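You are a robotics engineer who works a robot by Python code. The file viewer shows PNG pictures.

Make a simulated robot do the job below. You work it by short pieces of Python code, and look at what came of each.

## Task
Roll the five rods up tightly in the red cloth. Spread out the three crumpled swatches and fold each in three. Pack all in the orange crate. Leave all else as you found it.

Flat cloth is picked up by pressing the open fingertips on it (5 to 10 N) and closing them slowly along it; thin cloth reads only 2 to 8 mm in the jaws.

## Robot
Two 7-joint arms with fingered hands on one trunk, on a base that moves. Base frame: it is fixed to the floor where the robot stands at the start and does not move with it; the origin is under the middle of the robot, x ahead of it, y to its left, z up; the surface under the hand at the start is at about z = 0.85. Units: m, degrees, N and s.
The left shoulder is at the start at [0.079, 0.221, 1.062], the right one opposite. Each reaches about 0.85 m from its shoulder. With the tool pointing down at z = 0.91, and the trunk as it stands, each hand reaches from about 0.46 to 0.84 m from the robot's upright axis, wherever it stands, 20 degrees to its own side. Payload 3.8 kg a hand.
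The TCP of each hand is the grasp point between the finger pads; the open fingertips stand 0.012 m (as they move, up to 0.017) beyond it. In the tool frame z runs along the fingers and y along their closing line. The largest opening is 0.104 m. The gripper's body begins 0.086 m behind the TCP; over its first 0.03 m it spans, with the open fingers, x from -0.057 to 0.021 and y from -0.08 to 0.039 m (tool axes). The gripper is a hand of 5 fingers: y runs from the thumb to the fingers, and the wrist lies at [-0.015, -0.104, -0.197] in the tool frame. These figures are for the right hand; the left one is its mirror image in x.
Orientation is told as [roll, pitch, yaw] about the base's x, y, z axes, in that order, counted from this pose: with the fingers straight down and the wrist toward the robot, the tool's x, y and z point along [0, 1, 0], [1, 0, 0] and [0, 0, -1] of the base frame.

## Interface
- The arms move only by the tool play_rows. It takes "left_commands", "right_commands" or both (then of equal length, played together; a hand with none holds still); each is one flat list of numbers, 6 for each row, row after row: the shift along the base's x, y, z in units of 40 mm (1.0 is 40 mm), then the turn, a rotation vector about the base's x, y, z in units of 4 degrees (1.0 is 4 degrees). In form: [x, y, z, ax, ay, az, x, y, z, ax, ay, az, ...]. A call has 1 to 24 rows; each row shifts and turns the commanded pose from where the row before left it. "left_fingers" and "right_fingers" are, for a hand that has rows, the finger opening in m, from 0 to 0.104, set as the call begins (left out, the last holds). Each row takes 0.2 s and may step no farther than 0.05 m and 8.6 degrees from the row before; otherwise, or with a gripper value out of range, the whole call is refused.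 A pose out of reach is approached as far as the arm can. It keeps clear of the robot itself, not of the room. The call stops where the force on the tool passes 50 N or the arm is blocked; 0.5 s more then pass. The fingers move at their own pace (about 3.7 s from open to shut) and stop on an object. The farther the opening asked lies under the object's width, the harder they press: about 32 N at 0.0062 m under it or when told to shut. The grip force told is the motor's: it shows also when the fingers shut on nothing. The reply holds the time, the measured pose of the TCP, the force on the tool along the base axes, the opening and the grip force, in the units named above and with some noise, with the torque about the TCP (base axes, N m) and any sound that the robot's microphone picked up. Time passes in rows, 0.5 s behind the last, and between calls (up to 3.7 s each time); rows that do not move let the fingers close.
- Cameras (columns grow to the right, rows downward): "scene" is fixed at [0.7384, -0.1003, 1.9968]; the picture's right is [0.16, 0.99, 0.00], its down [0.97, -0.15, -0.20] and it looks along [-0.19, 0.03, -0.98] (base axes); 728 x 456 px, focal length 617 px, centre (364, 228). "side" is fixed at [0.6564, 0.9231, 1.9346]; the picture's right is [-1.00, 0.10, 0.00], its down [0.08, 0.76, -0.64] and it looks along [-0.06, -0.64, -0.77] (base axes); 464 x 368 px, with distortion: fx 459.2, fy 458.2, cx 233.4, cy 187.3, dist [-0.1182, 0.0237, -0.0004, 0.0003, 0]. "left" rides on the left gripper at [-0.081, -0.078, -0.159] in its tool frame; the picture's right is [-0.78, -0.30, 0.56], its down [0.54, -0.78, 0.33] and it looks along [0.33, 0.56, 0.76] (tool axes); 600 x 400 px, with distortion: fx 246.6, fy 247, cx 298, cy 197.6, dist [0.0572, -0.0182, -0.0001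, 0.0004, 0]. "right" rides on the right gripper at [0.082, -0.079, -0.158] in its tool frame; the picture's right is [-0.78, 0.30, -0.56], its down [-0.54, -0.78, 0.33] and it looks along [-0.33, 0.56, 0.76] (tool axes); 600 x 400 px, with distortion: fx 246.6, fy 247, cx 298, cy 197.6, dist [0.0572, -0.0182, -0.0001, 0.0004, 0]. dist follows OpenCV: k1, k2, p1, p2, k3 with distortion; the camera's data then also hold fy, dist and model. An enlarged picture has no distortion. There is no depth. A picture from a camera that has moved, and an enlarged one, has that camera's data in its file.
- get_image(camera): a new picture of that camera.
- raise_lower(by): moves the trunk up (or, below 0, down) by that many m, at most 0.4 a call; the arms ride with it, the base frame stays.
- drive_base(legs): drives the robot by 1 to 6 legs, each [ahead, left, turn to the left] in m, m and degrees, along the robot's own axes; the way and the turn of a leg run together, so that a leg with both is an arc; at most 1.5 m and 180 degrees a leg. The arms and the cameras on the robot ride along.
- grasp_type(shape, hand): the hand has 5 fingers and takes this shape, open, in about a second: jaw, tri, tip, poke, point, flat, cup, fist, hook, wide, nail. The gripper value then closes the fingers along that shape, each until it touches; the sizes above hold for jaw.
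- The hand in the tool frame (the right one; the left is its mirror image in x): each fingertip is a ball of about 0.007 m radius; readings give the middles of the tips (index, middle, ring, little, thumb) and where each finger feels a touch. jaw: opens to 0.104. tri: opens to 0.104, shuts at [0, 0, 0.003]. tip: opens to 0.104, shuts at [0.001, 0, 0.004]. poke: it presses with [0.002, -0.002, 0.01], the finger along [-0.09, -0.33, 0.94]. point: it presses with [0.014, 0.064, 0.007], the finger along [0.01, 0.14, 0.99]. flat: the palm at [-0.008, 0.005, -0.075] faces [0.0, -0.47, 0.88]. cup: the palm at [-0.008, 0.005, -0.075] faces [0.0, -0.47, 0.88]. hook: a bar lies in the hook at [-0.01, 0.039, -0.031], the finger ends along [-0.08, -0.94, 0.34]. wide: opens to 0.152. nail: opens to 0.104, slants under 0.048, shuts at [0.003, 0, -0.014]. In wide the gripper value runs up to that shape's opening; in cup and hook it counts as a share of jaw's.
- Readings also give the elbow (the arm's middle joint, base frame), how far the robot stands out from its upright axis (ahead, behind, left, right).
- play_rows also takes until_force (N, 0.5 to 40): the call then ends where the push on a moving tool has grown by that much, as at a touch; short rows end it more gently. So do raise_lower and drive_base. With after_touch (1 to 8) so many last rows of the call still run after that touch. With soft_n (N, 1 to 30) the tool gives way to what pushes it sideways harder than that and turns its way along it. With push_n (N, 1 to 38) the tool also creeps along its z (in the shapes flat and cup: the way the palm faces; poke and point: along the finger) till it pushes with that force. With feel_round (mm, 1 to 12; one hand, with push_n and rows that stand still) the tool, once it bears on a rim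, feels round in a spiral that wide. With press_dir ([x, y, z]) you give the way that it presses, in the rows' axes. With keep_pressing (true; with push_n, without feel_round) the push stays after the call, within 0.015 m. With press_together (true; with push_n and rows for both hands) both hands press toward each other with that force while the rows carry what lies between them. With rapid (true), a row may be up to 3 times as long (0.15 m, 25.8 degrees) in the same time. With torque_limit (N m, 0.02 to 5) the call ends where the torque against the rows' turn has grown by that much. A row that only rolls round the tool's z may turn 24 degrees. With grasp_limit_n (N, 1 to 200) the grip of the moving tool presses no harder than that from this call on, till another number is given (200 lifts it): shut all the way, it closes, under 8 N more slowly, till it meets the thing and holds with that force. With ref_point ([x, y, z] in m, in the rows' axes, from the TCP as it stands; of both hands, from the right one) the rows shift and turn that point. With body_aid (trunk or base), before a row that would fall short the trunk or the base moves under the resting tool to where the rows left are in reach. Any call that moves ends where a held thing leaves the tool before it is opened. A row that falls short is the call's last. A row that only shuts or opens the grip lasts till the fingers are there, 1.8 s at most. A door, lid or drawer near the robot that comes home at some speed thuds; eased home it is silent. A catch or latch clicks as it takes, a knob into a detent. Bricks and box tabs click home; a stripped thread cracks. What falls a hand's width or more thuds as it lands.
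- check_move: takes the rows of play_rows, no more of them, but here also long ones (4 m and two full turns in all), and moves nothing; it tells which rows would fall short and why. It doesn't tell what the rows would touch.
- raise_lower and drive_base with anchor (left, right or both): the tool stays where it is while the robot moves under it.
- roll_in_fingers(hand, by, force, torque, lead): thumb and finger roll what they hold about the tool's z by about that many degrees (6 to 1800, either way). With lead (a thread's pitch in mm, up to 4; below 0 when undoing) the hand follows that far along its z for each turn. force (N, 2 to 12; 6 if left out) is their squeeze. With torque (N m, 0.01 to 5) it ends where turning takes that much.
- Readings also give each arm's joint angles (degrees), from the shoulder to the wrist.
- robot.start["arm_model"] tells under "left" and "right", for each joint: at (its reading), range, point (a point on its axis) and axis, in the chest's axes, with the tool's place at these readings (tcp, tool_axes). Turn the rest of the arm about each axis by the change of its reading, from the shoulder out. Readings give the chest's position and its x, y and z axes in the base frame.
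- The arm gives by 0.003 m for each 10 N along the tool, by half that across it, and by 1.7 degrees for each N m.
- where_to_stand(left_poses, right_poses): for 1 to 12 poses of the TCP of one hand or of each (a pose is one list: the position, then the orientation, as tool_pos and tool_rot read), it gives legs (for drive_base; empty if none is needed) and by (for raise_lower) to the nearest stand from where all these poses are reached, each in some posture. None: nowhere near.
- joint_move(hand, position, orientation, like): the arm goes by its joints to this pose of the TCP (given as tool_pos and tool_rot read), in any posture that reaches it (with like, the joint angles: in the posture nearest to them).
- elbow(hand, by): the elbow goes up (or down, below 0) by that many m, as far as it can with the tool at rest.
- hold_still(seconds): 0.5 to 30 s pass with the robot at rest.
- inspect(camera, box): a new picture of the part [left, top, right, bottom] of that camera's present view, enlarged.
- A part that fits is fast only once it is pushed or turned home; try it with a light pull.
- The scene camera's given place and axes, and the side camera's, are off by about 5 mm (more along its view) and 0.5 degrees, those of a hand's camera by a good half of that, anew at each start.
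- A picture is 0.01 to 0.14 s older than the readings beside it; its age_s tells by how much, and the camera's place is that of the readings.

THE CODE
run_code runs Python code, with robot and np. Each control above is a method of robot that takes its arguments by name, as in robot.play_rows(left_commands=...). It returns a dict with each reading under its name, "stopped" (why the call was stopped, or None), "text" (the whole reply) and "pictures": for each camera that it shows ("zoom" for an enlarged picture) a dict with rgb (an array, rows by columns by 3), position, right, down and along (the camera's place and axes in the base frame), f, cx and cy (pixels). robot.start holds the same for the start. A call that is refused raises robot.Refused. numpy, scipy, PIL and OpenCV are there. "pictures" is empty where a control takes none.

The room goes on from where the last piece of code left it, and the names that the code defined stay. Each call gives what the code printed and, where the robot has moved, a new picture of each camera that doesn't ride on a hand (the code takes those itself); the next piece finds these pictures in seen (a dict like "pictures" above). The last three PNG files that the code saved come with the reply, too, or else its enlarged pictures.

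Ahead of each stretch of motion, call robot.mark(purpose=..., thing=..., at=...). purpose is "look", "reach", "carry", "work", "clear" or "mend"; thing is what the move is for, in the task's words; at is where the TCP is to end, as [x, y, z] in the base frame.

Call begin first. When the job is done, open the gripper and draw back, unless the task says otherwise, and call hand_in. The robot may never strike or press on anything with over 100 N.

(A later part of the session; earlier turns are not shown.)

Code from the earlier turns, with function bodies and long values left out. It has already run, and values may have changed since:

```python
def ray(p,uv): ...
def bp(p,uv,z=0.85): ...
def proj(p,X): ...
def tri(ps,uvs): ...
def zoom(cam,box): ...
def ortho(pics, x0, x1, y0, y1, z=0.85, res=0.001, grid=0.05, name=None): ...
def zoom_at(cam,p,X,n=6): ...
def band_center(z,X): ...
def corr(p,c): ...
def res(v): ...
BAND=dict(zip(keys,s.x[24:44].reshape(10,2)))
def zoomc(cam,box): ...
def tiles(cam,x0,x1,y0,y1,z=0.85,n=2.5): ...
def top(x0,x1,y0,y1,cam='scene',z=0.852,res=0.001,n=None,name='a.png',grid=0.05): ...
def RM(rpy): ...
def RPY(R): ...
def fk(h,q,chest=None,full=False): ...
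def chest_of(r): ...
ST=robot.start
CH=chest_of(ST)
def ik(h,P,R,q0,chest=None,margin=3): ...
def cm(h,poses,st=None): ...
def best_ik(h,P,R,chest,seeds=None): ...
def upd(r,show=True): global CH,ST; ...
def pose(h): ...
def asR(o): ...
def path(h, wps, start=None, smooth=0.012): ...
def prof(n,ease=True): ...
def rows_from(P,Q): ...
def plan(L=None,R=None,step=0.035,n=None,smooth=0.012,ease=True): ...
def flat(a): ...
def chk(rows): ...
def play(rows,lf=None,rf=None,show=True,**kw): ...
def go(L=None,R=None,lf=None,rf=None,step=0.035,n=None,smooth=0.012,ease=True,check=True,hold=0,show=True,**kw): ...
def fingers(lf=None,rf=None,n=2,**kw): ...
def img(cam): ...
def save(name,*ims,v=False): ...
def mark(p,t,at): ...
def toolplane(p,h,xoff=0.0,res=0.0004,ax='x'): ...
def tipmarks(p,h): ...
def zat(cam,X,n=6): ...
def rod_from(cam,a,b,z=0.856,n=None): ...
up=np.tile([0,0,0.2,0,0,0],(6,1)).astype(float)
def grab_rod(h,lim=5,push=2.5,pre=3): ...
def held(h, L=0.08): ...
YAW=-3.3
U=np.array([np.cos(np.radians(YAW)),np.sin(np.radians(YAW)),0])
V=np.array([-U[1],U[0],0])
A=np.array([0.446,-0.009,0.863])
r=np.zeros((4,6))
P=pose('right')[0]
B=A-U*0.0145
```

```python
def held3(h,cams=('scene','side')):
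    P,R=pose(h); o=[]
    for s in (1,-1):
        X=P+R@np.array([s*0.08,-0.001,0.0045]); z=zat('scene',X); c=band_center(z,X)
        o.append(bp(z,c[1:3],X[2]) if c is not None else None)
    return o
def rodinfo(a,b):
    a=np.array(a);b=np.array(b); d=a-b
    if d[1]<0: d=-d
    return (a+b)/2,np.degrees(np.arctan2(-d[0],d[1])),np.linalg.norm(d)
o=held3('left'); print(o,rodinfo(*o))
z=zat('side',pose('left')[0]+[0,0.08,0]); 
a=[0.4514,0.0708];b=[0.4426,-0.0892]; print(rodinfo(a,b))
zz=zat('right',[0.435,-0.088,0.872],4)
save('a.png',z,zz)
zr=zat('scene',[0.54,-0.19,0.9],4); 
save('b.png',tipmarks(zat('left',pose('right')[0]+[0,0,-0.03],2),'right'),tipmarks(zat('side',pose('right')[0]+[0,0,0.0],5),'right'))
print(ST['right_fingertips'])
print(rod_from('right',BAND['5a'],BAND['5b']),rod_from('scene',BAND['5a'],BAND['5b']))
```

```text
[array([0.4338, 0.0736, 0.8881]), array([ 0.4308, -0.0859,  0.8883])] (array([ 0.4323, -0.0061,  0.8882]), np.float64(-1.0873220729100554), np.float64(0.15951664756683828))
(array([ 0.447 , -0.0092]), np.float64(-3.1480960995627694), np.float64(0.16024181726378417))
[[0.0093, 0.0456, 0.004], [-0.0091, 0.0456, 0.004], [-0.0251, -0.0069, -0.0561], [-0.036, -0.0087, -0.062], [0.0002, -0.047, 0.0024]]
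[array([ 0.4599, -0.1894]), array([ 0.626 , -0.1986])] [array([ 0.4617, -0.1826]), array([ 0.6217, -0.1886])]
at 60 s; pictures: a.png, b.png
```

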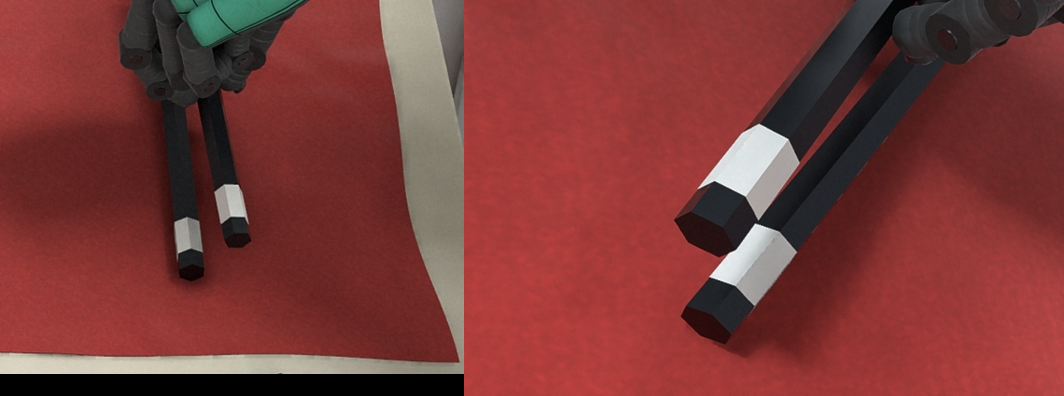

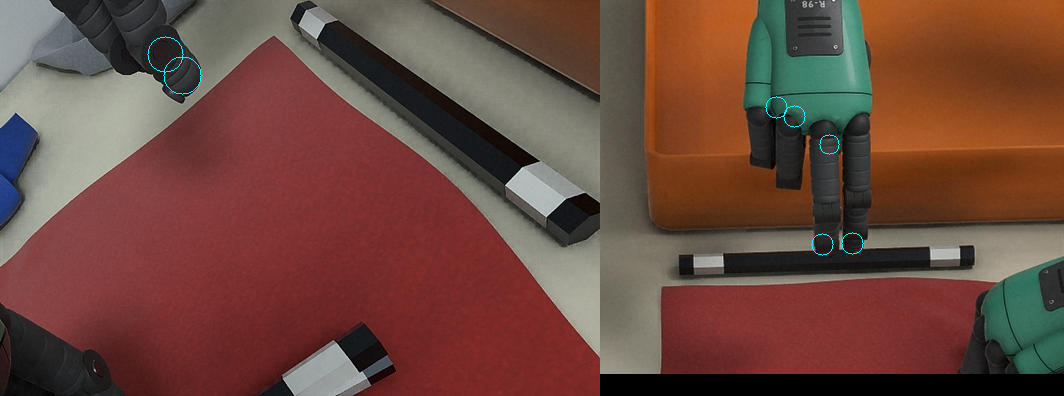

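```python
go(L=[([0.4322,-0.0108,0.8755],[0,0,-3.45])],n=4,check=False)
o=held3('left'); print(rodinfo(*o))
mark('clear','rod',[0.432,-0.011,0.92])
fingers(lf=0.021,n=3)
P=pose('left')[0]
go(L=[(P+[0,0,0.04],None)],n=3,check=False,show=False)
top(0.36,0.52,-0.15,0.13,res=0.0003,z=0.857,name='b.png',grid=0.02)
save('a.png',zat('right',[0.435,-0.088,0.86],4),zat('side',[0.44,0.07,0.86]))
```

```text
t=61.5 stopped=None base [-0.0377, -0.0007, 0.0]
  l [0.432, -0.0099, 0.8751] [0.4, 0.3, -3.3] F [0.1, -0.2, -0.4] open 0.007 grip 4.7 elb [0.14 0.27 1.  ]
  r [0.5415, -0.1547, 0.9448] [-0.3, -0.1, 87.6] F [-0.2, 0.2, -0.2] open 0.0777 grip 0.0 elb [ 0.23 -0.34  1.13]
  > left_touch: [[-0.0091, 0.0061, 0.0037], [0.0092, 0.0054, 0.0047], -, -, [0.0, -0.0081, 0.0052]]
  > left joints allow a turn about the tool's z of: [170.0, -60.0]
(array([ 0.4324, -0.0069,  0.8706]), np.float64(-2.89041379077784), np.float64(0.16027377062440082))
t=63.2 stopped=None base [-0.0377, -0.0007, 0.0]
  l [0.4321, -0.01, 0.8756] [0.4, 0.2, -3.3] F [0.0, 0.0, 0.0] open 0.0217 grip 0.0 elb [0.14 0.27 1.  ]
  r [0.5415, -0.1548, 0.9448] [-0.3, -0.1, 87.6] F [-0.1, 0.1, -0.3] open 0.0777 grip 0.1 elb [ 0.23 -0.34  1.13]
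  > left_mean force: [0.01, -0.2, -0.13]
  > right_mean force: [-0.17, 0.19, -0.29]
  > left joints allow a turn about the tool's z of: [170.0, -60.0]
at 64 s; pictures: scene, side, b.png, a.png
```

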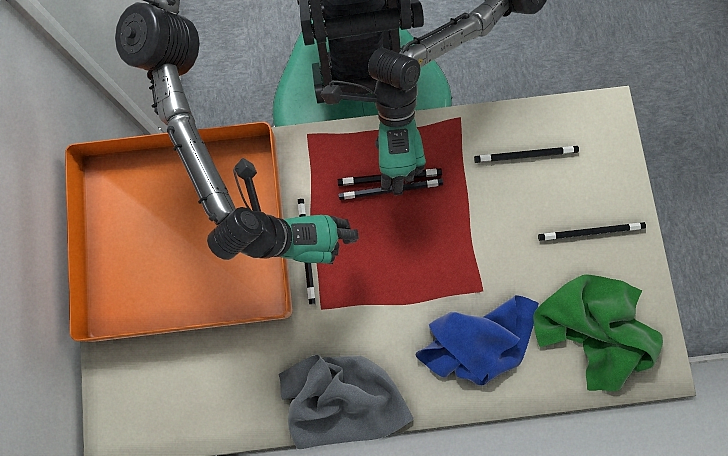

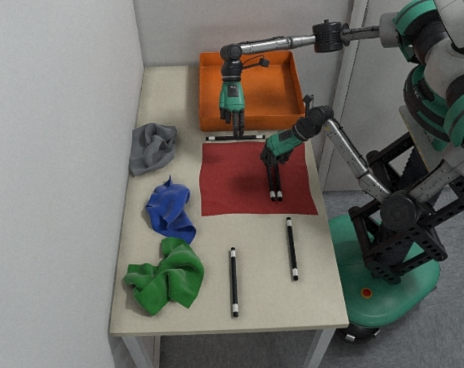

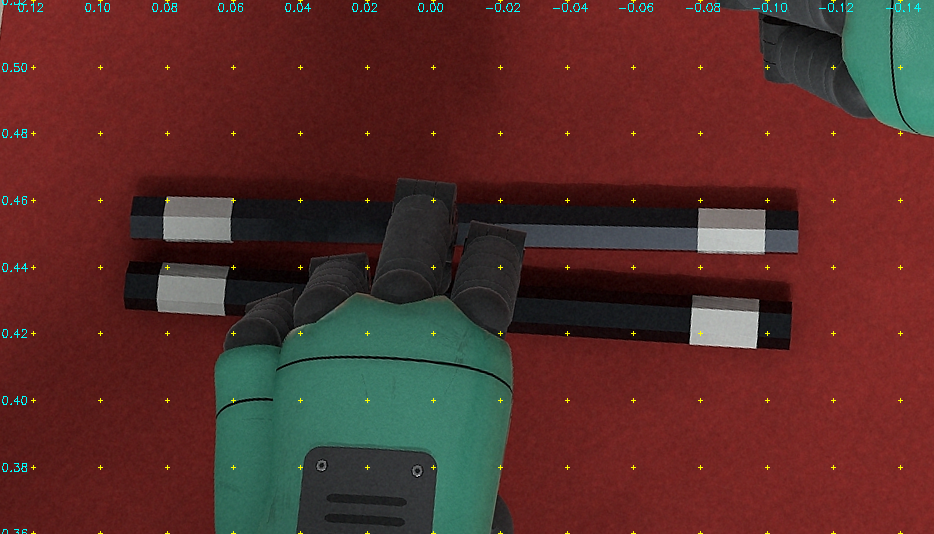

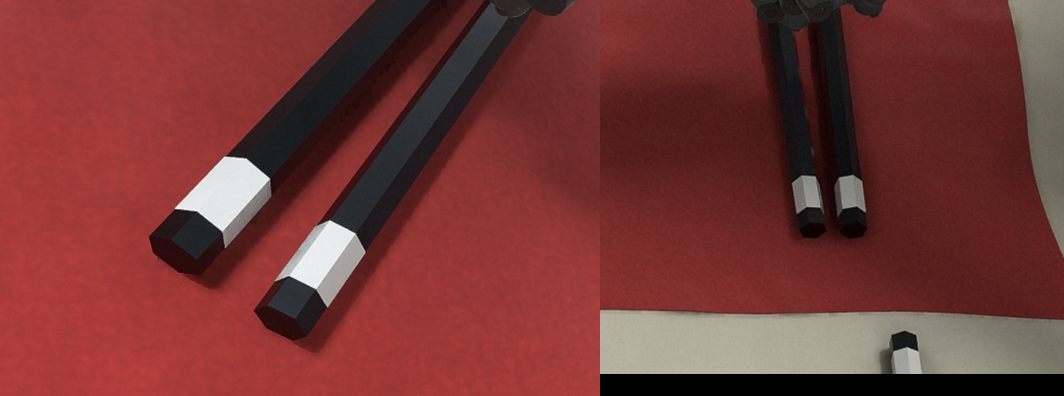

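```python
R1=np.r_[(BAND['1a']+BAND['1b'])/2,0.863]; R2=np.r_[(BAND['2a']+BAND['2b'])/2,0.863]
mark('reach','rod',R1)
go(L=[([0.43,0.10,0.93],[0,0,-3.6]),(R1+[0,-0.01,0.05],[0,0,-3.6]),(R1+[0,0,0.0],[0,0,-3.6])],R=[([0.5418,-0.1545,0.876],[0,0,87.8])],lf=0.03,step=0.03,smooth=0.015,until_force=None) if False else None
rows=plan(L=[([0.43,0.10,0.93],[0,0,-3.6]),(R1+[0,-0.005,0.055],[0,0,-3.6]),(R1+[0,0,0.012],[0,0,-3.6])],R=[([0.5418,-0.1545,0.925],[0,0,87.8])],step=0.03,smooth=0.015)
print(chk(rows)); play(rows,lf=0.03)
mark('reach','rod',[0.542,-0.16,0.861])
go(L=[(R1+[0,0,-0.001],[0,0,-3.6])],R=[([0.5418,-0.1545,0.8635],[0,0,87.8])],n=8,until_force=3,check=False,ease=False)
save('a.png',zat('left',pose('left')[0],2),zat('right',pose('right')[0],1.5))
```

```text
every row is in reach
t=67.4 stopped=None base [-0.0377, -0.0007, 0.0]
  l [0.4271, 0.26, 0.8753] [-0.3, 0.1, -3.8] F [0.1, 0.1, 0.3] open 0.0293 grip 0.0 elb [0.04 0.44 1.06]
  r [0.5418, -0.1549, 0.9243] [-0.2, -0.1, 88.1] F [0.0, 0.0, -0.1] open 0.0777 grip 0.0 elb [ 0.23 -0.34  1.13]
  > left joints allow a turn about the tool's z of: [200.0, -110.0]
  > right joints allow a turn about the tool's z of: [200.0, -20.0]
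t=70.3 stopped=None base [-0.0377, -0.0007, 0.0]
  l [0.4273, 0.2604, 0.8622] [0.2, 0.1, -3.3] F [0.4, 0.2, 0.2] open 0.0293 grip 0.1 elb [0.04 0.44 1.05]
  r [0.5418, -0.1546, 0.8635] [0.2, 0.2, 87.7] F [0.1, -0.3, 0.1] open 0.0777 grip 0.1 elb [ 0.23 -0.32  1.11]
  > left joints allow a turn about the tool's z of: [200.0, -120.0]
  > right joints allow a turn about the tool's z of: [190.0, -10.0]
at 70 s; pictures: scene, side, a.png
```

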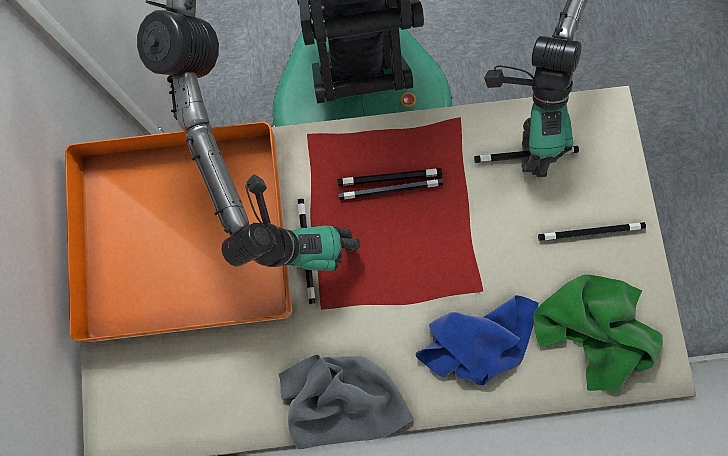

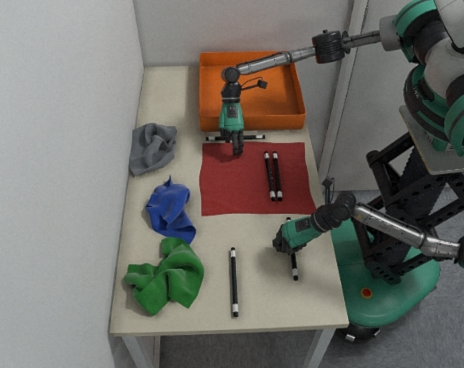

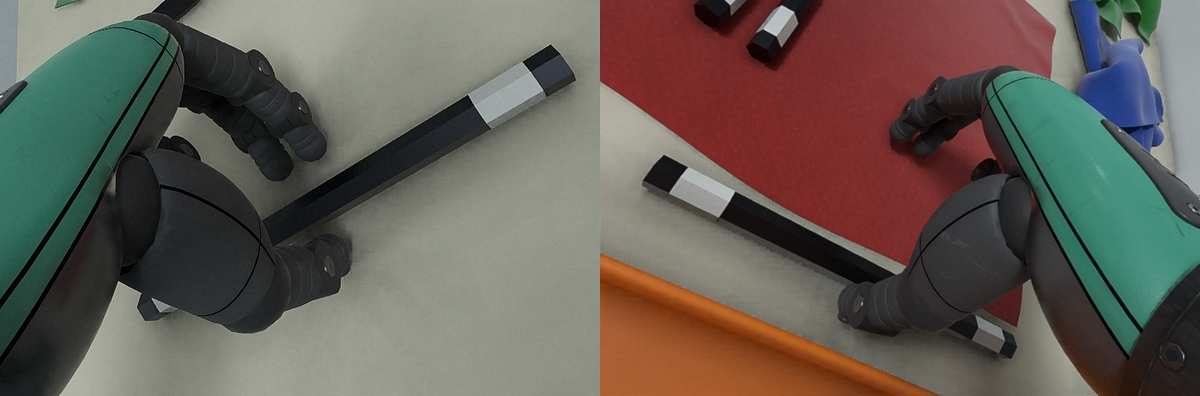

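```python
r=np.zeros((10,6)); r[0,2]=-0.001/0.04; r[3:10,1]=-0.013/7/0.04
play({'right':r},rf=0.023)
save('a.png',zat('right',pose('right')[0],1.5),zat('side',pose('right')[0],5))
print(rod_from('scene',[0.462,-0.17],[0.622,-0.175]))
```

```text
t=72.8 stopped=None base [-0.0377, -0.0008, 0.0]
  l [0.4269, 0.2606, 0.8614] [0.2, 0.1, -3.3] F [0.1, 0.1, 0.1] open 0.0293 grip 0.1 elb [0.04 0.44 1.05]
  r [0.5417, -0.168, 0.8628] [0.2, 0.2, 87.7] F [0.2, -0.1, -0.1] open 0.024 grip 0.1 elb [ 0.23 -0.32  1.11]
  > right joints allow a turn about the tool's z of: [190.0, -10.0]
[array([ 0.4619, -0.1678]), None]
at 73 s; pictures: scene, side, a.png
```

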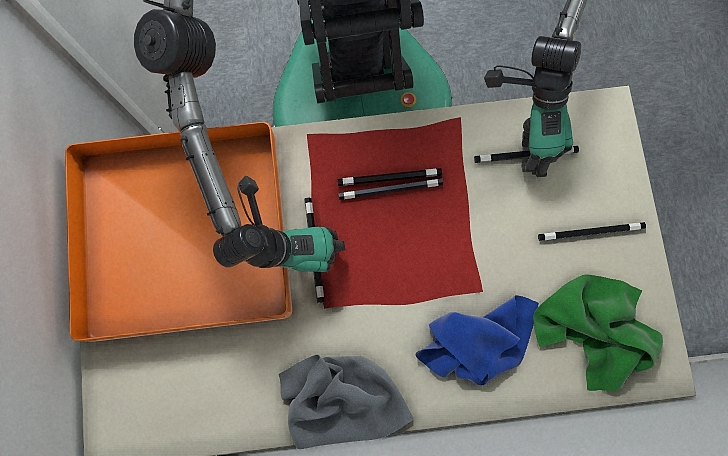

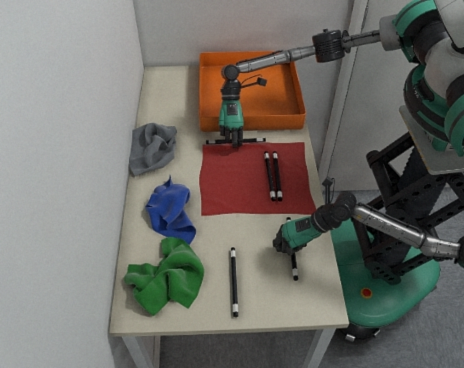

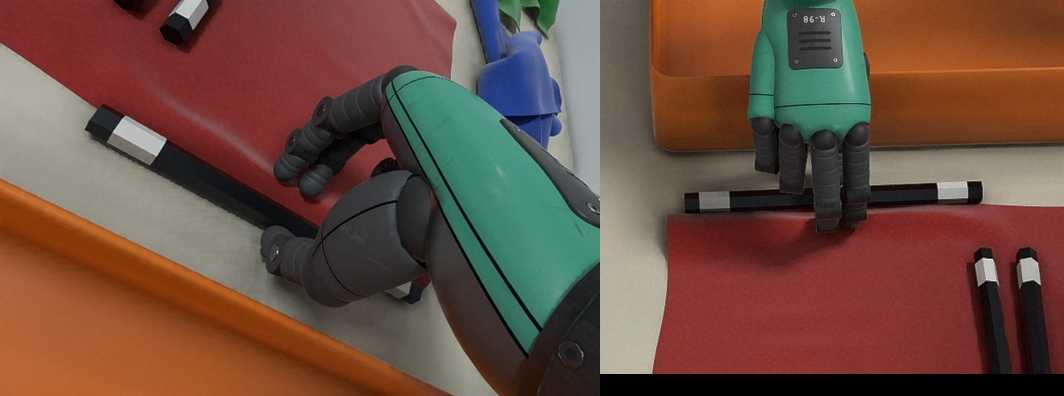

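```python
z=lambda n:np.zeros((n,6))
Z0=lambda n:np.zeros((n,6))
play({'left':Z0(3),'right':Z0(3)},push_n=2.5,show=False)
play({'left':Z0(8),'right':Z0(8)},lf=0,rf=0,push_n=2.5,grasp_limit_n=5)
print(ST['left_fingertips'],ST['right_fingertips'])
save('a.png',zat('right',pose('right')[0],3),zat('side',pose('right')[0],6),zat('left',pose('left')[0],3))
```

```text
t=76.8 stopped=None base [-0.0377, -0.0007, 0.0]
  l [0.4264, 0.2602, 0.8608] [0.2, 0.1, -3.3] F [-0.7, 0.3, 2.5] open 0.0067 grip 5.3 elb [0.04 0.44 1.05]
  r [0.5416, -0.168, 0.8597] [0.2, 0.2, 87.7] F [0.5, -0.7, 2.8] open 0.0056 grip 4.6 elb [ 0.23 -0.32  1.11]
  > left_mean force: [-0.66, 0.38, 2.5]
  > left_touch: [[-0.0097, 0.0045, 0.0044], [0.0088, 0.0063, 0.0057], -, -, [0.0, -0.0096, 0.0056]]
  > right_mean force: [0.29, -0.85, 2.53]
  > right_touch: [[0.0094, 0.0045, 0.0046], [-0.0089, 0.0048, 0.005], -, -, [0.0004, -0.0087, 0.0047]]
  > left joints allow a turn about the tool's z of: [200.0, -120.0]
  > right joints allow a turn about the tool's z of: [190.0, -10.0]
[[-0.0092, 0.0095, 0.0053], [0.009, 0.0111, 0.0028], [0.0246, -0.006, -0.0638], [0.0371, -0.006, -0.0683], [0.0, -0.0145, 0.0034]] [[0.009, 0.0095, 0.0054], [-0.0088, 0.0095, 0.0037], [-0.0244, -0.006, -0.0641], [-0.036, -0.0054, -0.0691], [0.0001, -0.0151, 0.0043]]
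at 77 s; pictures: scene, side, a.png
```

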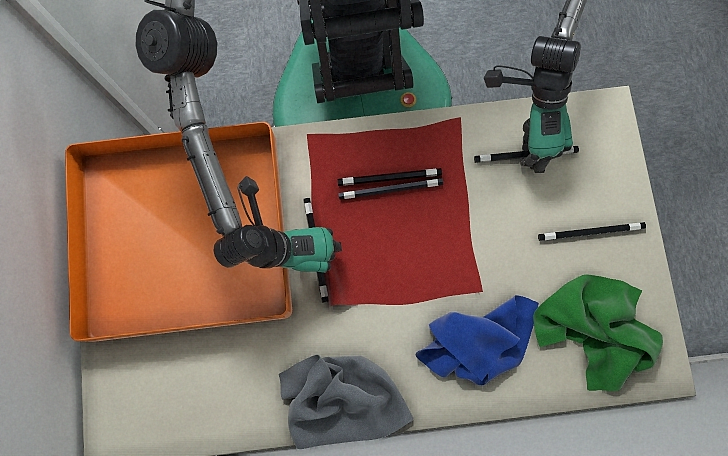

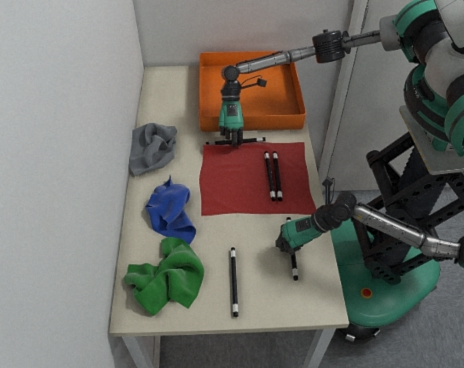

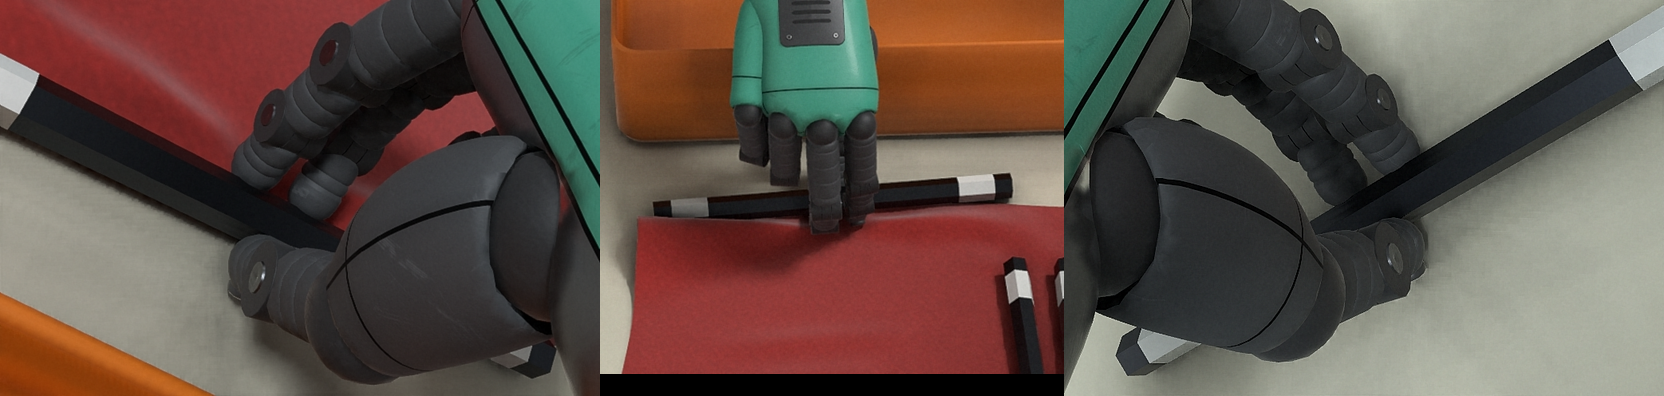

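```python
mark('carry','rod',[0.405,-0.007,0.862])
r=play({'left':up,'right':up})
save('a.png',img('left'),img('right'))
top(0.3,0.68,-0.25,0.2,res=0.0006,z=0.857,name='b.png')
print(rodinfo(*held3('left')) if all(o is not None for o in held3('left')) else held3('left'),held3('right'))
```

```text
t=78.6 stopped=None base [-0.0377, -0.0007, 0.0]
  l [0.4264, 0.2604, 0.9038] [0.2, 0.1, -3.3] F [0.0, -0.2, -0.2] open 0.0058 grip 5.1 elb [0.04 0.45 1.06]
  r [0.5422, -0.1679, 0.903] [0.2, 0.2, 87.6] F [-0.1, -0.6, -0.5] open 0.0056 grip 4.9 elb [ 0.23 -0.33  1.12]
  > left_touch: [[-0.0088, 0.0049, 0.0041], [0.009, 0.0058, 0.0059], -, -, [-0.0001, -0.0083, 0.005]]
  > right_touch: [[0.0088, 0.0038, 0.0051], [-0.0091, 0.0054, 0.0051], -, -, [-0.0003, -0.0093, 0.0051]]
  > left joints allow a turn about the tool's z of: [200.0, -70.0]
  > right joints allow a turn about the tool's z of: [200.0, -20.0]
(array([0.4275, 0.2613, 0.8993]), np.float64(-6.268942064285305), np.float64(0.16120449149649993)) [array([ 0.4625, -0.17  ,  0.8988]), array([ 0.6233, -0.1633,  0.8982])]
at 79 s; pictures: scene, side, a.png, b.png
```

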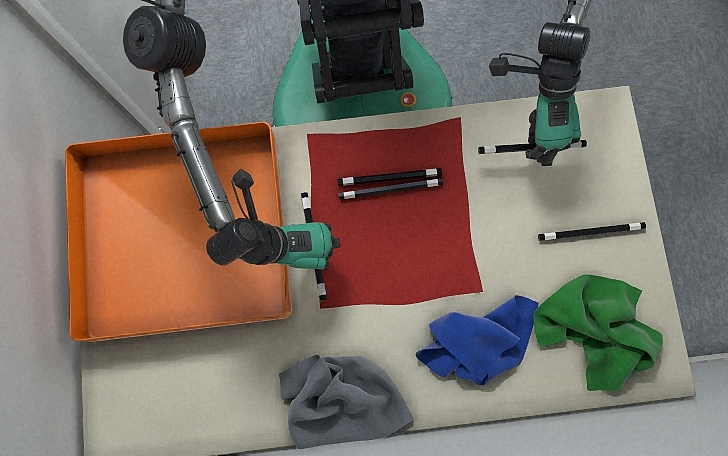

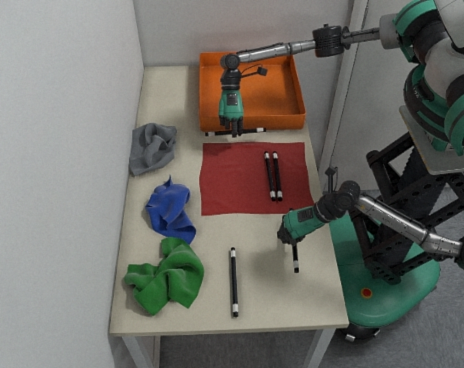

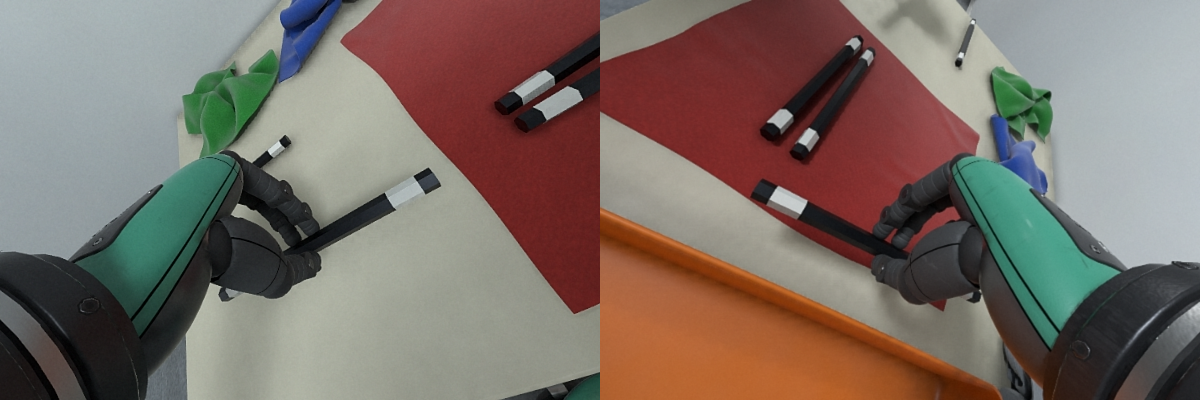

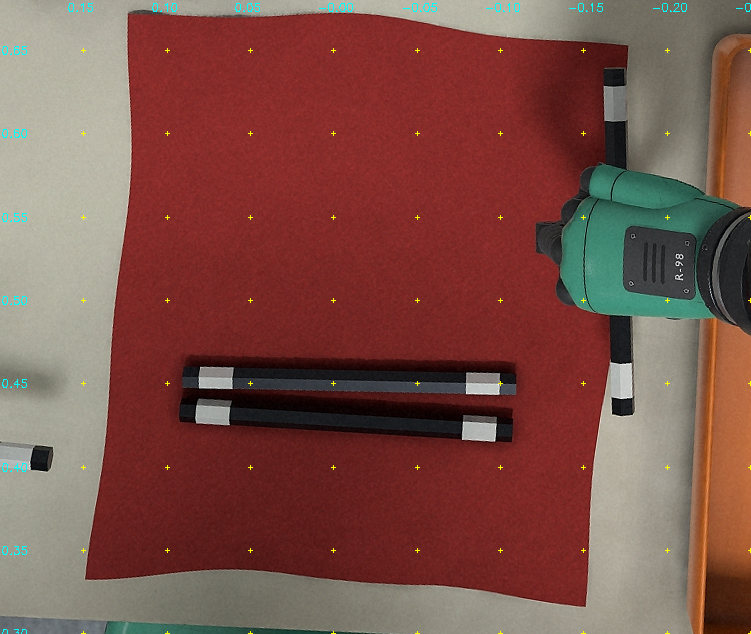

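```python
Cc=np.array([0.391,-0.006,0.862])
mark('carry','rod',Cc)
go(L=[([0.40,0.12,0.925],[0,0,-1]),(Cc+[0,0.005,0.045],[0,0,-0.4]),(Cc+[0,0,0.003],[0,0,-0.4])],R=[([0.53,-0.19,0.97],[0,0,60]),([0.46,-0.26,0.975],[0,0,-8])],step=0.035,smooth=0.015)
go(L=[(Cc+[0,0,-0.003],[0,0,-0.4])],n=3,ease=False,until_force=1.0,check=False)
```

```text
t=82.9 stopped=None base [-0.0377, -0.0008, 0.0]
  l [0.3913, -0.0069, 0.8654] [-0.2, -0.3, -0.7] F [0.1, -0.1, -0.1] open 0.0056 grip 5.1 elb [0.12 0.28 0.98]
  r [0.459, -0.26, 0.974] [0.1, -0.1, -7.9] F [-0.3, -0.4, -0.3] open 0.0056 grip 5.4 elb [ 0.1  -0.47  1.14]
  > left_touch: [[-0.009, 0.005, 0.005], [0.0094, 0.0068, 0.0062], -, -, [0.0001, -0.0098, 0.0056]]
  > right_touch: [[0.0088, 0.0036, 0.0053], [-0.009, 0.0053, 0.0047], -, -, [-0.0004, -0.0096, 0.0049]]
  > left joints allow a turn about the tool's z of: [230.0, -50.0]
  > right joints allow a turn about the tool's z of: [120.0, -210.0]
t=83.9 stopped=stopped in row 3 (left hand): the force on the tool changed by as much as was asked; the commanded pose now lies on the row's line, as far along as the tool got base [-0.0377, -0.0007, 0.0]
  l [0.392, -0.0058, 0.8629] [-0.1, -0.3, -0.7] F [-0.1, 0.1, 0.0] open 0.0056 grip 4.9 elb [0.12 0.28 0.98]
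  r [0.459, -0.26, 0.974] [0.0, -0.1, -7.9] F [-0.2, -0.5, -0.4] open 0.0056 grip 5.2 elb [ 0.1  -0.47  1.14]
  > left_touch: [[-0.0099, 0.005, 0.0059], [0.0104, 0.0061, 0.0059], -, -, [-0.0003, -0.009, 0.0044]]
  > right_touch: [[0.0089, 0.004, 0.0053], [-0.0092, 0.0053, 0.0049], -, -, [-0.0001, -0.0081, 0.0048]]
  > left joints allow a turn about the tool's z of: [230.0, -50.0]
  > stopped in row 3 (left hand): the force on the tool changed by as much as was asked; the commanded pose now lies on the row's line, as far along as the tool got
at 84 s; pictures: scene, side
```

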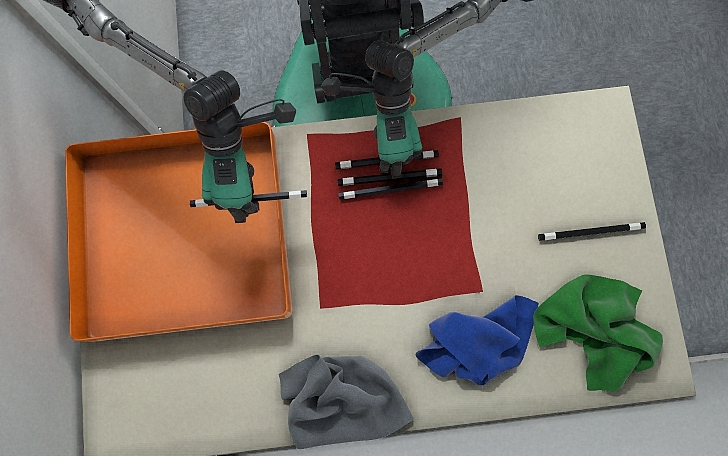

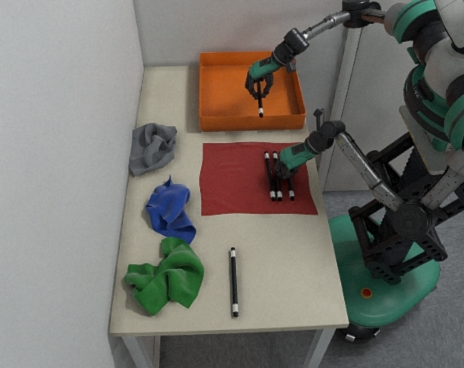

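```python
mark('work','rod',[0.433,-0.008,0.864])
play({'left':Z0(2)},lf=0.018,show=False)
go(L=[([0.392,-0.006,0.885],[0,0,-1]),([0.405,-0.007,0.888],[0,0,-2]),([0.4215,-0.008,0.882],[0,0,YAW])],lf=0.09,n=12,smooth=0.004,check=False)
for c in ((0.391,-0.006),(0.429,-0.007),(0.4525,-0.009)):
    o=rod_from('scene',[c[0]+0.004,c[1]+0.08],[c[0]-0.004,c[1]-0.08],z=0.857); print(o)
top(0.34,0.52,-0.15,0.13,res=0.0004,z=0.857,name='b.png',grid=0.02)
```

```text
t=88.6 stopped=None base [-0.0377, -0.0007, 0.0]
  l [0.4217, -0.008, 0.882] [0.0, 0.2, -3.3] F [-0.2, -0.2, -0.3] open 0.0901 grip 0.0 elb [0.14 0.27 0.99]
  r [0.459, -0.26, 0.974] [0.0, -0.1, -7.9] F [-0.2, -0.4, -0.4] open 0.0056 grip 5.4 elb [ 0.1  -0.47  1.14]
  > right_touch: [[0.0092, 0.0039, 0.0049], [-0.0089, 0.005, 0.0056], -, -, [0.0002, -0.0086, 0.0056]]
  > left joints allow a turn about the tool's z of: [210.0, -60.0]
[array([0.3947, 0.0746]), array([ 0.3886, -0.0864])]
[array([0.4436, 0.0736]), array([ 0.4396, -0.0873])]
[array([0.4597, 0.0707]), array([ 0.4545, -0.0895])]
at 89 s; pictures: scene, side, b.png
```

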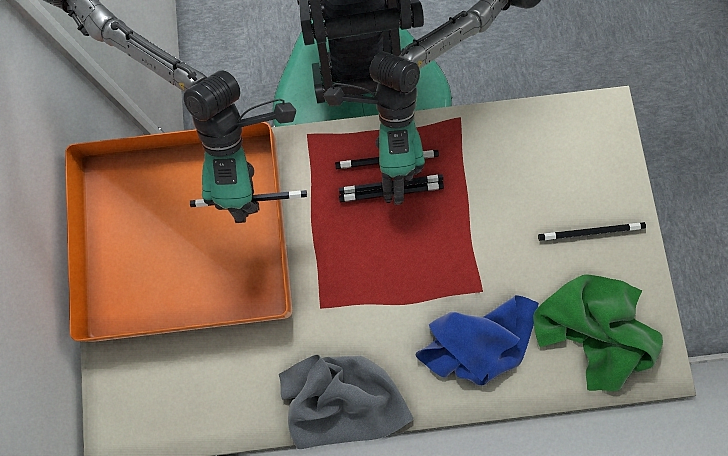

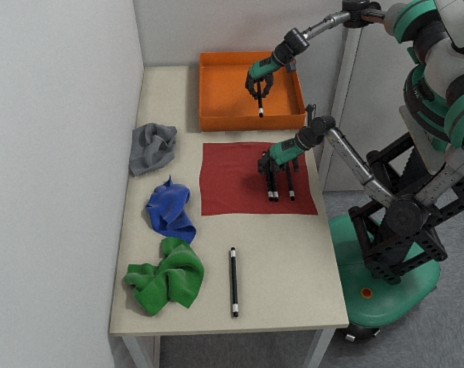

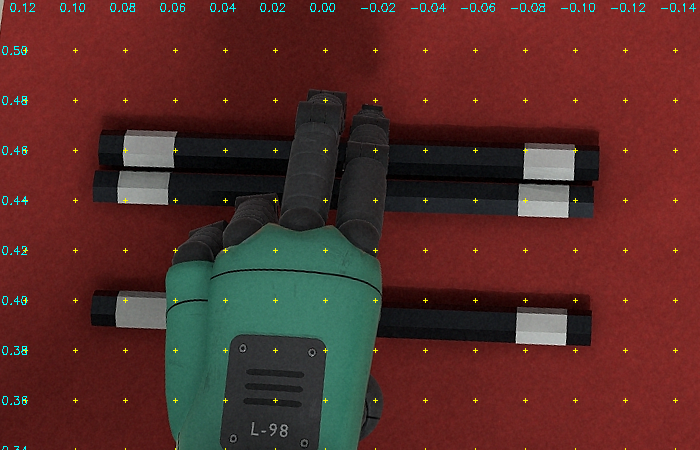

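```python
go(L=[([0.4245,-0.0075,0.8645],[0,0,YAW])],n=3,check=False,show=False)
r=Z0(12); r[1:9,0]=0.009/8/0.04
play({'left':r},lf=0.036,grasp_limit_n=2)
print(ST['left_fingertips'])
top(0.34,0.52,-0.15,0.13,res=0.0004,z=0.857,name='b.png',grid=0.02)
save('a.png',zat('left',pose('left')[0],1.5),zat('side',[0.44,0.05,0.86]))
```

```text
t=93.9 stopped=None base [-0.0377, -0.0008, 0.0]
  l [0.4332, -0.008, 0.865] [0.0, -0.3, -3.4] F [0.0, -0.1, 2.9] open 0.0358 grip 0.1 elb [0.14 0.27 0.99]
  r [0.4588, -0.26, 0.9741] [0.1, -0.1, -7.9] F [-0.2, -0.5, -0.4] open 0.0056 grip 5.0 elb [ 0.1  -0.47  1.14]
  > left_mean force: [-0.04, 0.11, 1.44]
  > left_touch: [[-0.0083, 0.0203, 0.0074], [0.0093, 0.0195, 0.0068], -, -, [-0.0002, -0.0202, 0.0061]]
  > right_mean force: [-0.18, -0.49, -0.3]
  > right_touch: [[0.0085, 0.0028, 0.0051], [-0.0092, 0.0058, 0.0052], -, -, [0.0002, -0.0093, 0.0055]]
  > left joints allow a turn about the tool's z of: [160.0, -70.0]
[[-0.0089, 0.0251, 0.0038], [0.0099, 0.0251, 0.004], [0.0249, -0.007, -0.0553], [0.0362, -0.0086, -0.0619], [-0.0002, -0.026, 0.0027]]
at 94 s; pictures: scene, side, b.png, a.png
```

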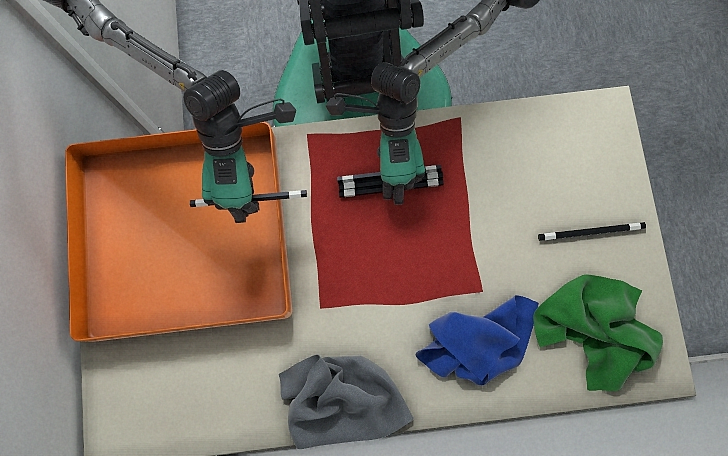

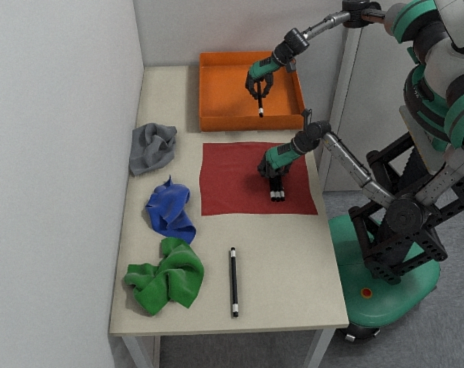

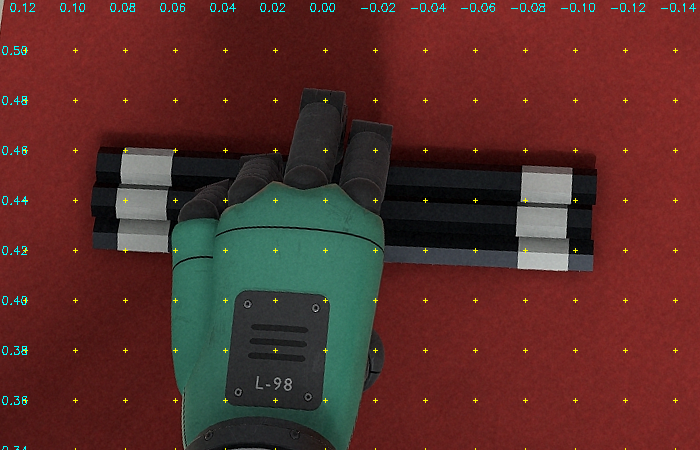

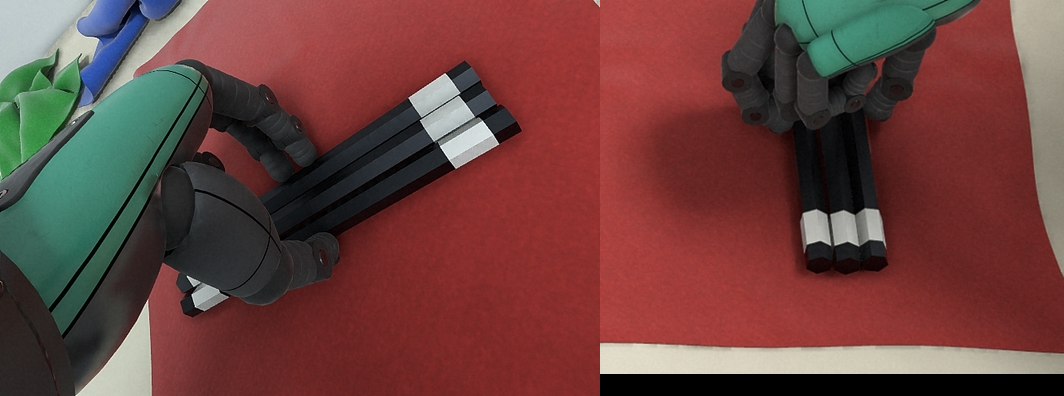

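```python
mark('clear','rod',[0.44,0.0,0.91])
play({'left':Z0(2)},lf=0.048,show=False)
P=pose('left')[0]
mark('reach','rod',R2)
go(L=[(P+[0,0,0.04],None),([0.50,0.16,0.94],[0,0,-3]),(R2+[-0.005,-0.01,0.055],[0,0,-3]),(R2+[0,0,0.012],[0,0,-3])],step=0.035,smooth=0.012,show=False)
row=[rod_from('scene',[x+0.004,0.072],[x-0.004,-0.088],z=0.857) for x in (0.45,)]
top(0.34,0.52,-0.15,0.13,res=0.0003,z=0.857,name='c.png',grid=0.02)
mark('carry','rod',[0.443,-0.008,0.875])
go(R=[([0.447,-0.06,0.94],[0,0,-7.5]),([0.445,-0.008,0.895],[0,0,-7.5])],L=[(R2+[0,0,-0.0005],[0,0,-3])],lf=0.03,step=0.03,smooth=0.015)
o=held3('right'); print(o,rodinfo(*o))
save('a.png',zat('left',pose('left')[0],2),zat('side',[0.44,0.05,0.87]))
```

```text
t=102.0 stopped=None base [-0.0377, -0.0007, 0.0]
  l [0.5953, 0.3476, 0.8639] [-0.1, 0.2, -3.0] F [0.4, 0.0, -0.1] open 0.029 grip 0.1 elb [0.16 0.37 1.06]
  r [0.4443, -0.0081, 0.8946] [0.1, -0.1, -7.3] F [-0.3, -0.4, -0.2] open 0.0056 grip 5.1 elb [ 0.2  -0.31  1.06]
  > right_touch: [[0.0087, 0.0039, 0.0049], [-0.0085, 0.0046, 0.0047], -, -, [0.0003, -0.0087, 0.0051]]
  > left joints allow a turn about the tool's z of: [40.0, -90.0]
  > right joints allow a turn about the tool's z of: [130.0, -180.0]
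[array([0.4472, 0.0696, 0.8902]), array([ 0.4363, -0.0902,  0.89  ])] (array([ 0.4418, -0.0103,  0.8901]), np.float64(-3.915612318175988), np.float64(0.16019433492678797))
at 102 s; pictures: scene, side, c.png, a.png
```

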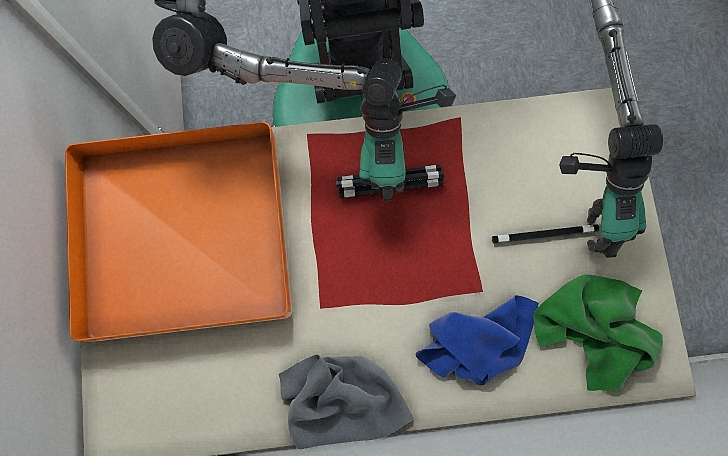

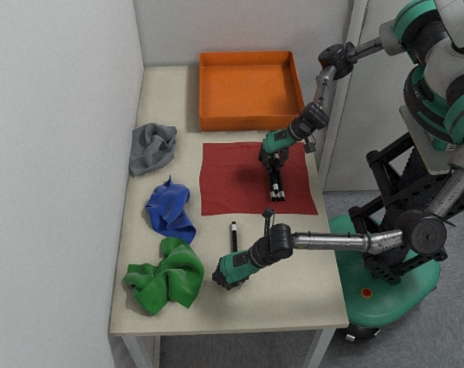

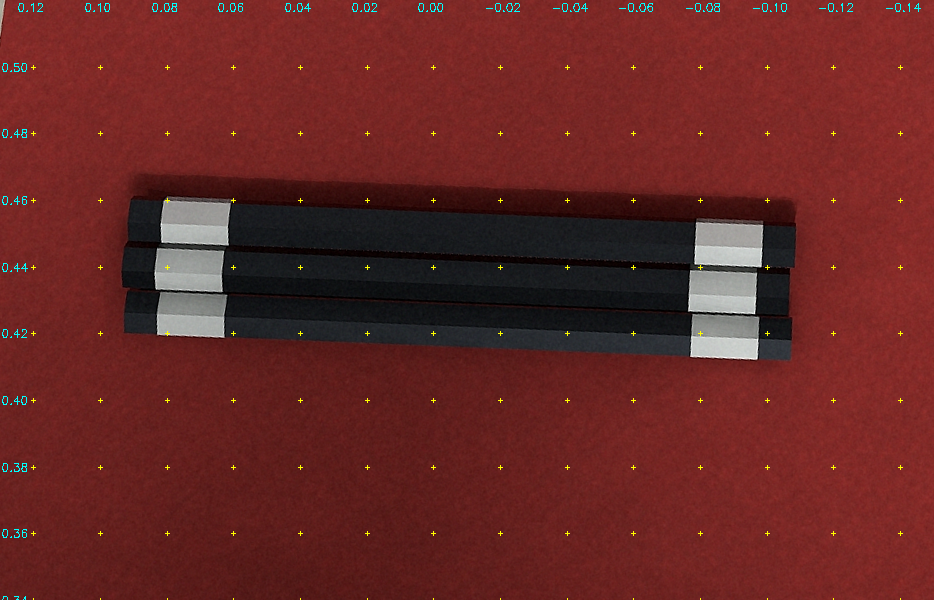

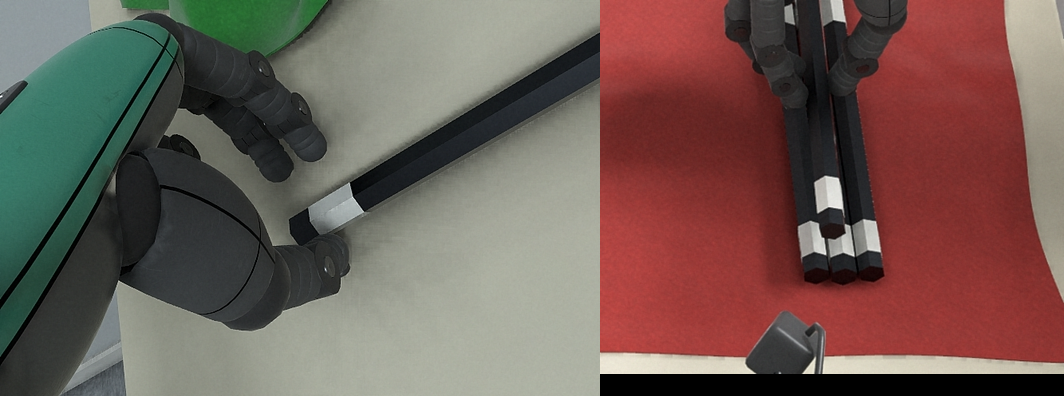

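```python
for cam in ('scene','side','left'): print(cam,rod_from(cam,[0.588,0.181],[0.597,0.341]))
top(0.28,0.93,-0.65,0.52,name='c.png')
print(ST['text'])
```

```text
scene [array([0.5802, 0.1821]), array([0.5888, 0.3415])]
side [array([0.5804, 0.1795]), None]
left [array([0.5808, 0.1759]), array([0.589 , 0.3389])]
clock: 102.0
left_tool_pos: [0.5953, 0.3476, 0.8639]
left_tool_rot: [-0.1, 0.2, -3.0]
left_force: [0.4, 0.0, -0.1]
left_torque: [0.01, 0.05, -0.01]
left_opening: 0.029
left_grasp_force: 0.1
left_shape: tri
left_fingertips: [[-0.009, 0.0214, 0.0041], [0.0091, 0.0218, 0.0036], [0.0249, -0.007, -0.0553], [0.0371, -0.0075, -0.0621], [-0.0008, -0.0236, 0.0028]]
left_joint angles: [43.0, 34.0, -25.9, 63.9, 40.9, -57.0, 1.8]
left_elbow: [0.163, 0.3741, 1.062]
right_tool_pos: [0.4443, -0.0081, 0.8946]
right_tool_rot: [0.1, -0.1, -7.3]
right_force: [-0.3, -0.4, -0.2]
right_torque: [0.06, -0.03, 0.03]
right_opening: 0.0056
right_grasp_force: 5.1
right_shape: tri
right_fingertips: [[0.009, 0.0095, 0.0054], [-0.0088, 0.0095, 0.0037], [-0.0244, -0.006, -0.0641], [-0.036, -0.0054, -0.0691], [0.0001, -0.0151, 0.0043]]
right_touch: [[0.0087, 0.0039, 0.0049], [-0.0085, 0.0046, 0.0047], -, -, [0.0003, -0.0087, 0.0051]]
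right_joint angles: [51.8, 22.6, -69.2, 102.0, 17.2, -89.1, 74.1]
right_elbow: [0.2008, -0.308, 1.059]
left joints allow a turn about the tool's z of: [40.0, -90.0]
right joints allow a turn about the tool's z of: [130.0, -180.0]
trunk travel left (down, up): [-0.31, 0.146]
robot x, y, heading: [-0.0377, -0.0007, 0.0]
stands out: [0.7, 0.35, 0.44, 0.38]
chest position: [-0.0558, -0.0001, 1.2391]
chest axes: [[0.9983, 0.0014, -0.058], [-0.0014, 1.0, 0.0], [0.058, 0.0001, 0.9983]]
at 102 s; pictures: c.png
```

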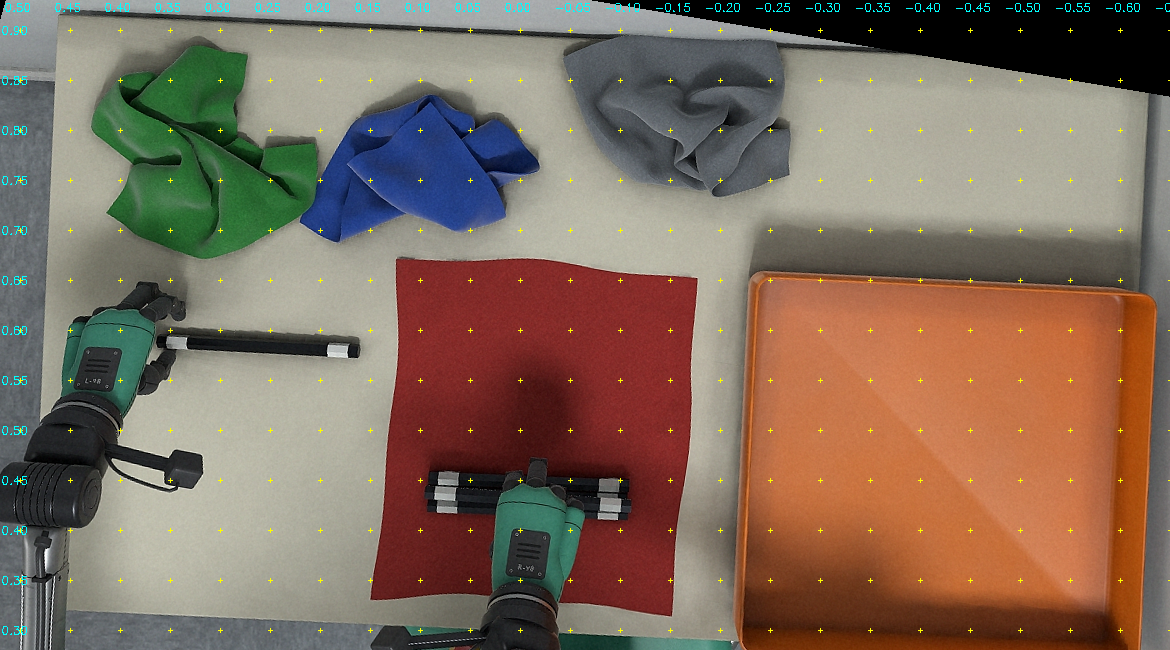

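```python
R2=np.array([0.5845,0.260,0.8625])
mark('mend','rod',R2)
go(L=[([0.592,0.335,0.88],[0,0,-3]),([0.585,0.27,0.88],[0,0,-3]),(R2,[0,0,-3])],R=[([0.446,-0.0058,0.8785],[0,0,-5.8])],step=0.025,smooth=0.006,check=False)
o=held3('right'); print(rodinfo(*o))
mark('carry','rod',[0.446,-0.006,0.874])
go(R=[([0.446,-0.0058,0.8735],[0,0,-5.8])],n=4,ease=False,until_force=0.8,check=False)
save('a.png',zat('right',pose('right')[0],1.5),zat('side',[0.44,0.05,0.87]))
```

```text
t=103.7 stopped=None base [-0.0377, -0.0007, 0.0]
  l [0.5846, 0.2604, 0.8618] [0.4, -0.3, -2.9] F [0.2, 0.1, 0.2] open 0.029 grip 0.0 elb [0.16 0.35 1.04]
  r [0.4468, -0.0059, 0.8784] [-0.1, 0.0, -5.8] F [-0.2, -0.7, -0.6] open 0.0056 grip 5.1 elb [ 0.2  -0.31  1.05]
  > right_touch: [[0.0092, 0.0042, 0.0052], [-0.0091, 0.0051, 0.0053], -, -, [-0.0005, -0.0085, 0.0051]]
  > left joints allow a turn about the tool's z of: [60.0, -90.0]
  > right joints allow a turn about the tool's z of: [50.0, -170.0]
(array([ 0.4434, -0.0083,  0.8739]), np.float64(-1.8266171711336119), np.float64(0.15998731827551357))
t=104.8 stopped=None base [-0.0377, -0.0007, 0.0]
  l [0.5847, 0.2604, 0.862] [0.4, -0.4, -3.0] F [0.3, 0.0, -0.1] open 0.029 grip 0.0 elb [0.16 0.35 1.04]
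  r [0.4459, -0.0061, 0.8741] [0.0, 0.0, -5.8] F [-0.2, -0.4, -0.2] open 0.0056 grip 5.2 elb [ 0.2  -0.31  1.05]
  > right_touch: [[0.0093, 0.004, 0.0053], [-0.009, 0.005, 0.0054], -, -, [0.0001, -0.0093, 0.0049]]
  > right joints allow a turn about the tool's z of: [50.0, -170.0]
at 105 s; pictures: scene, side, a.png
```

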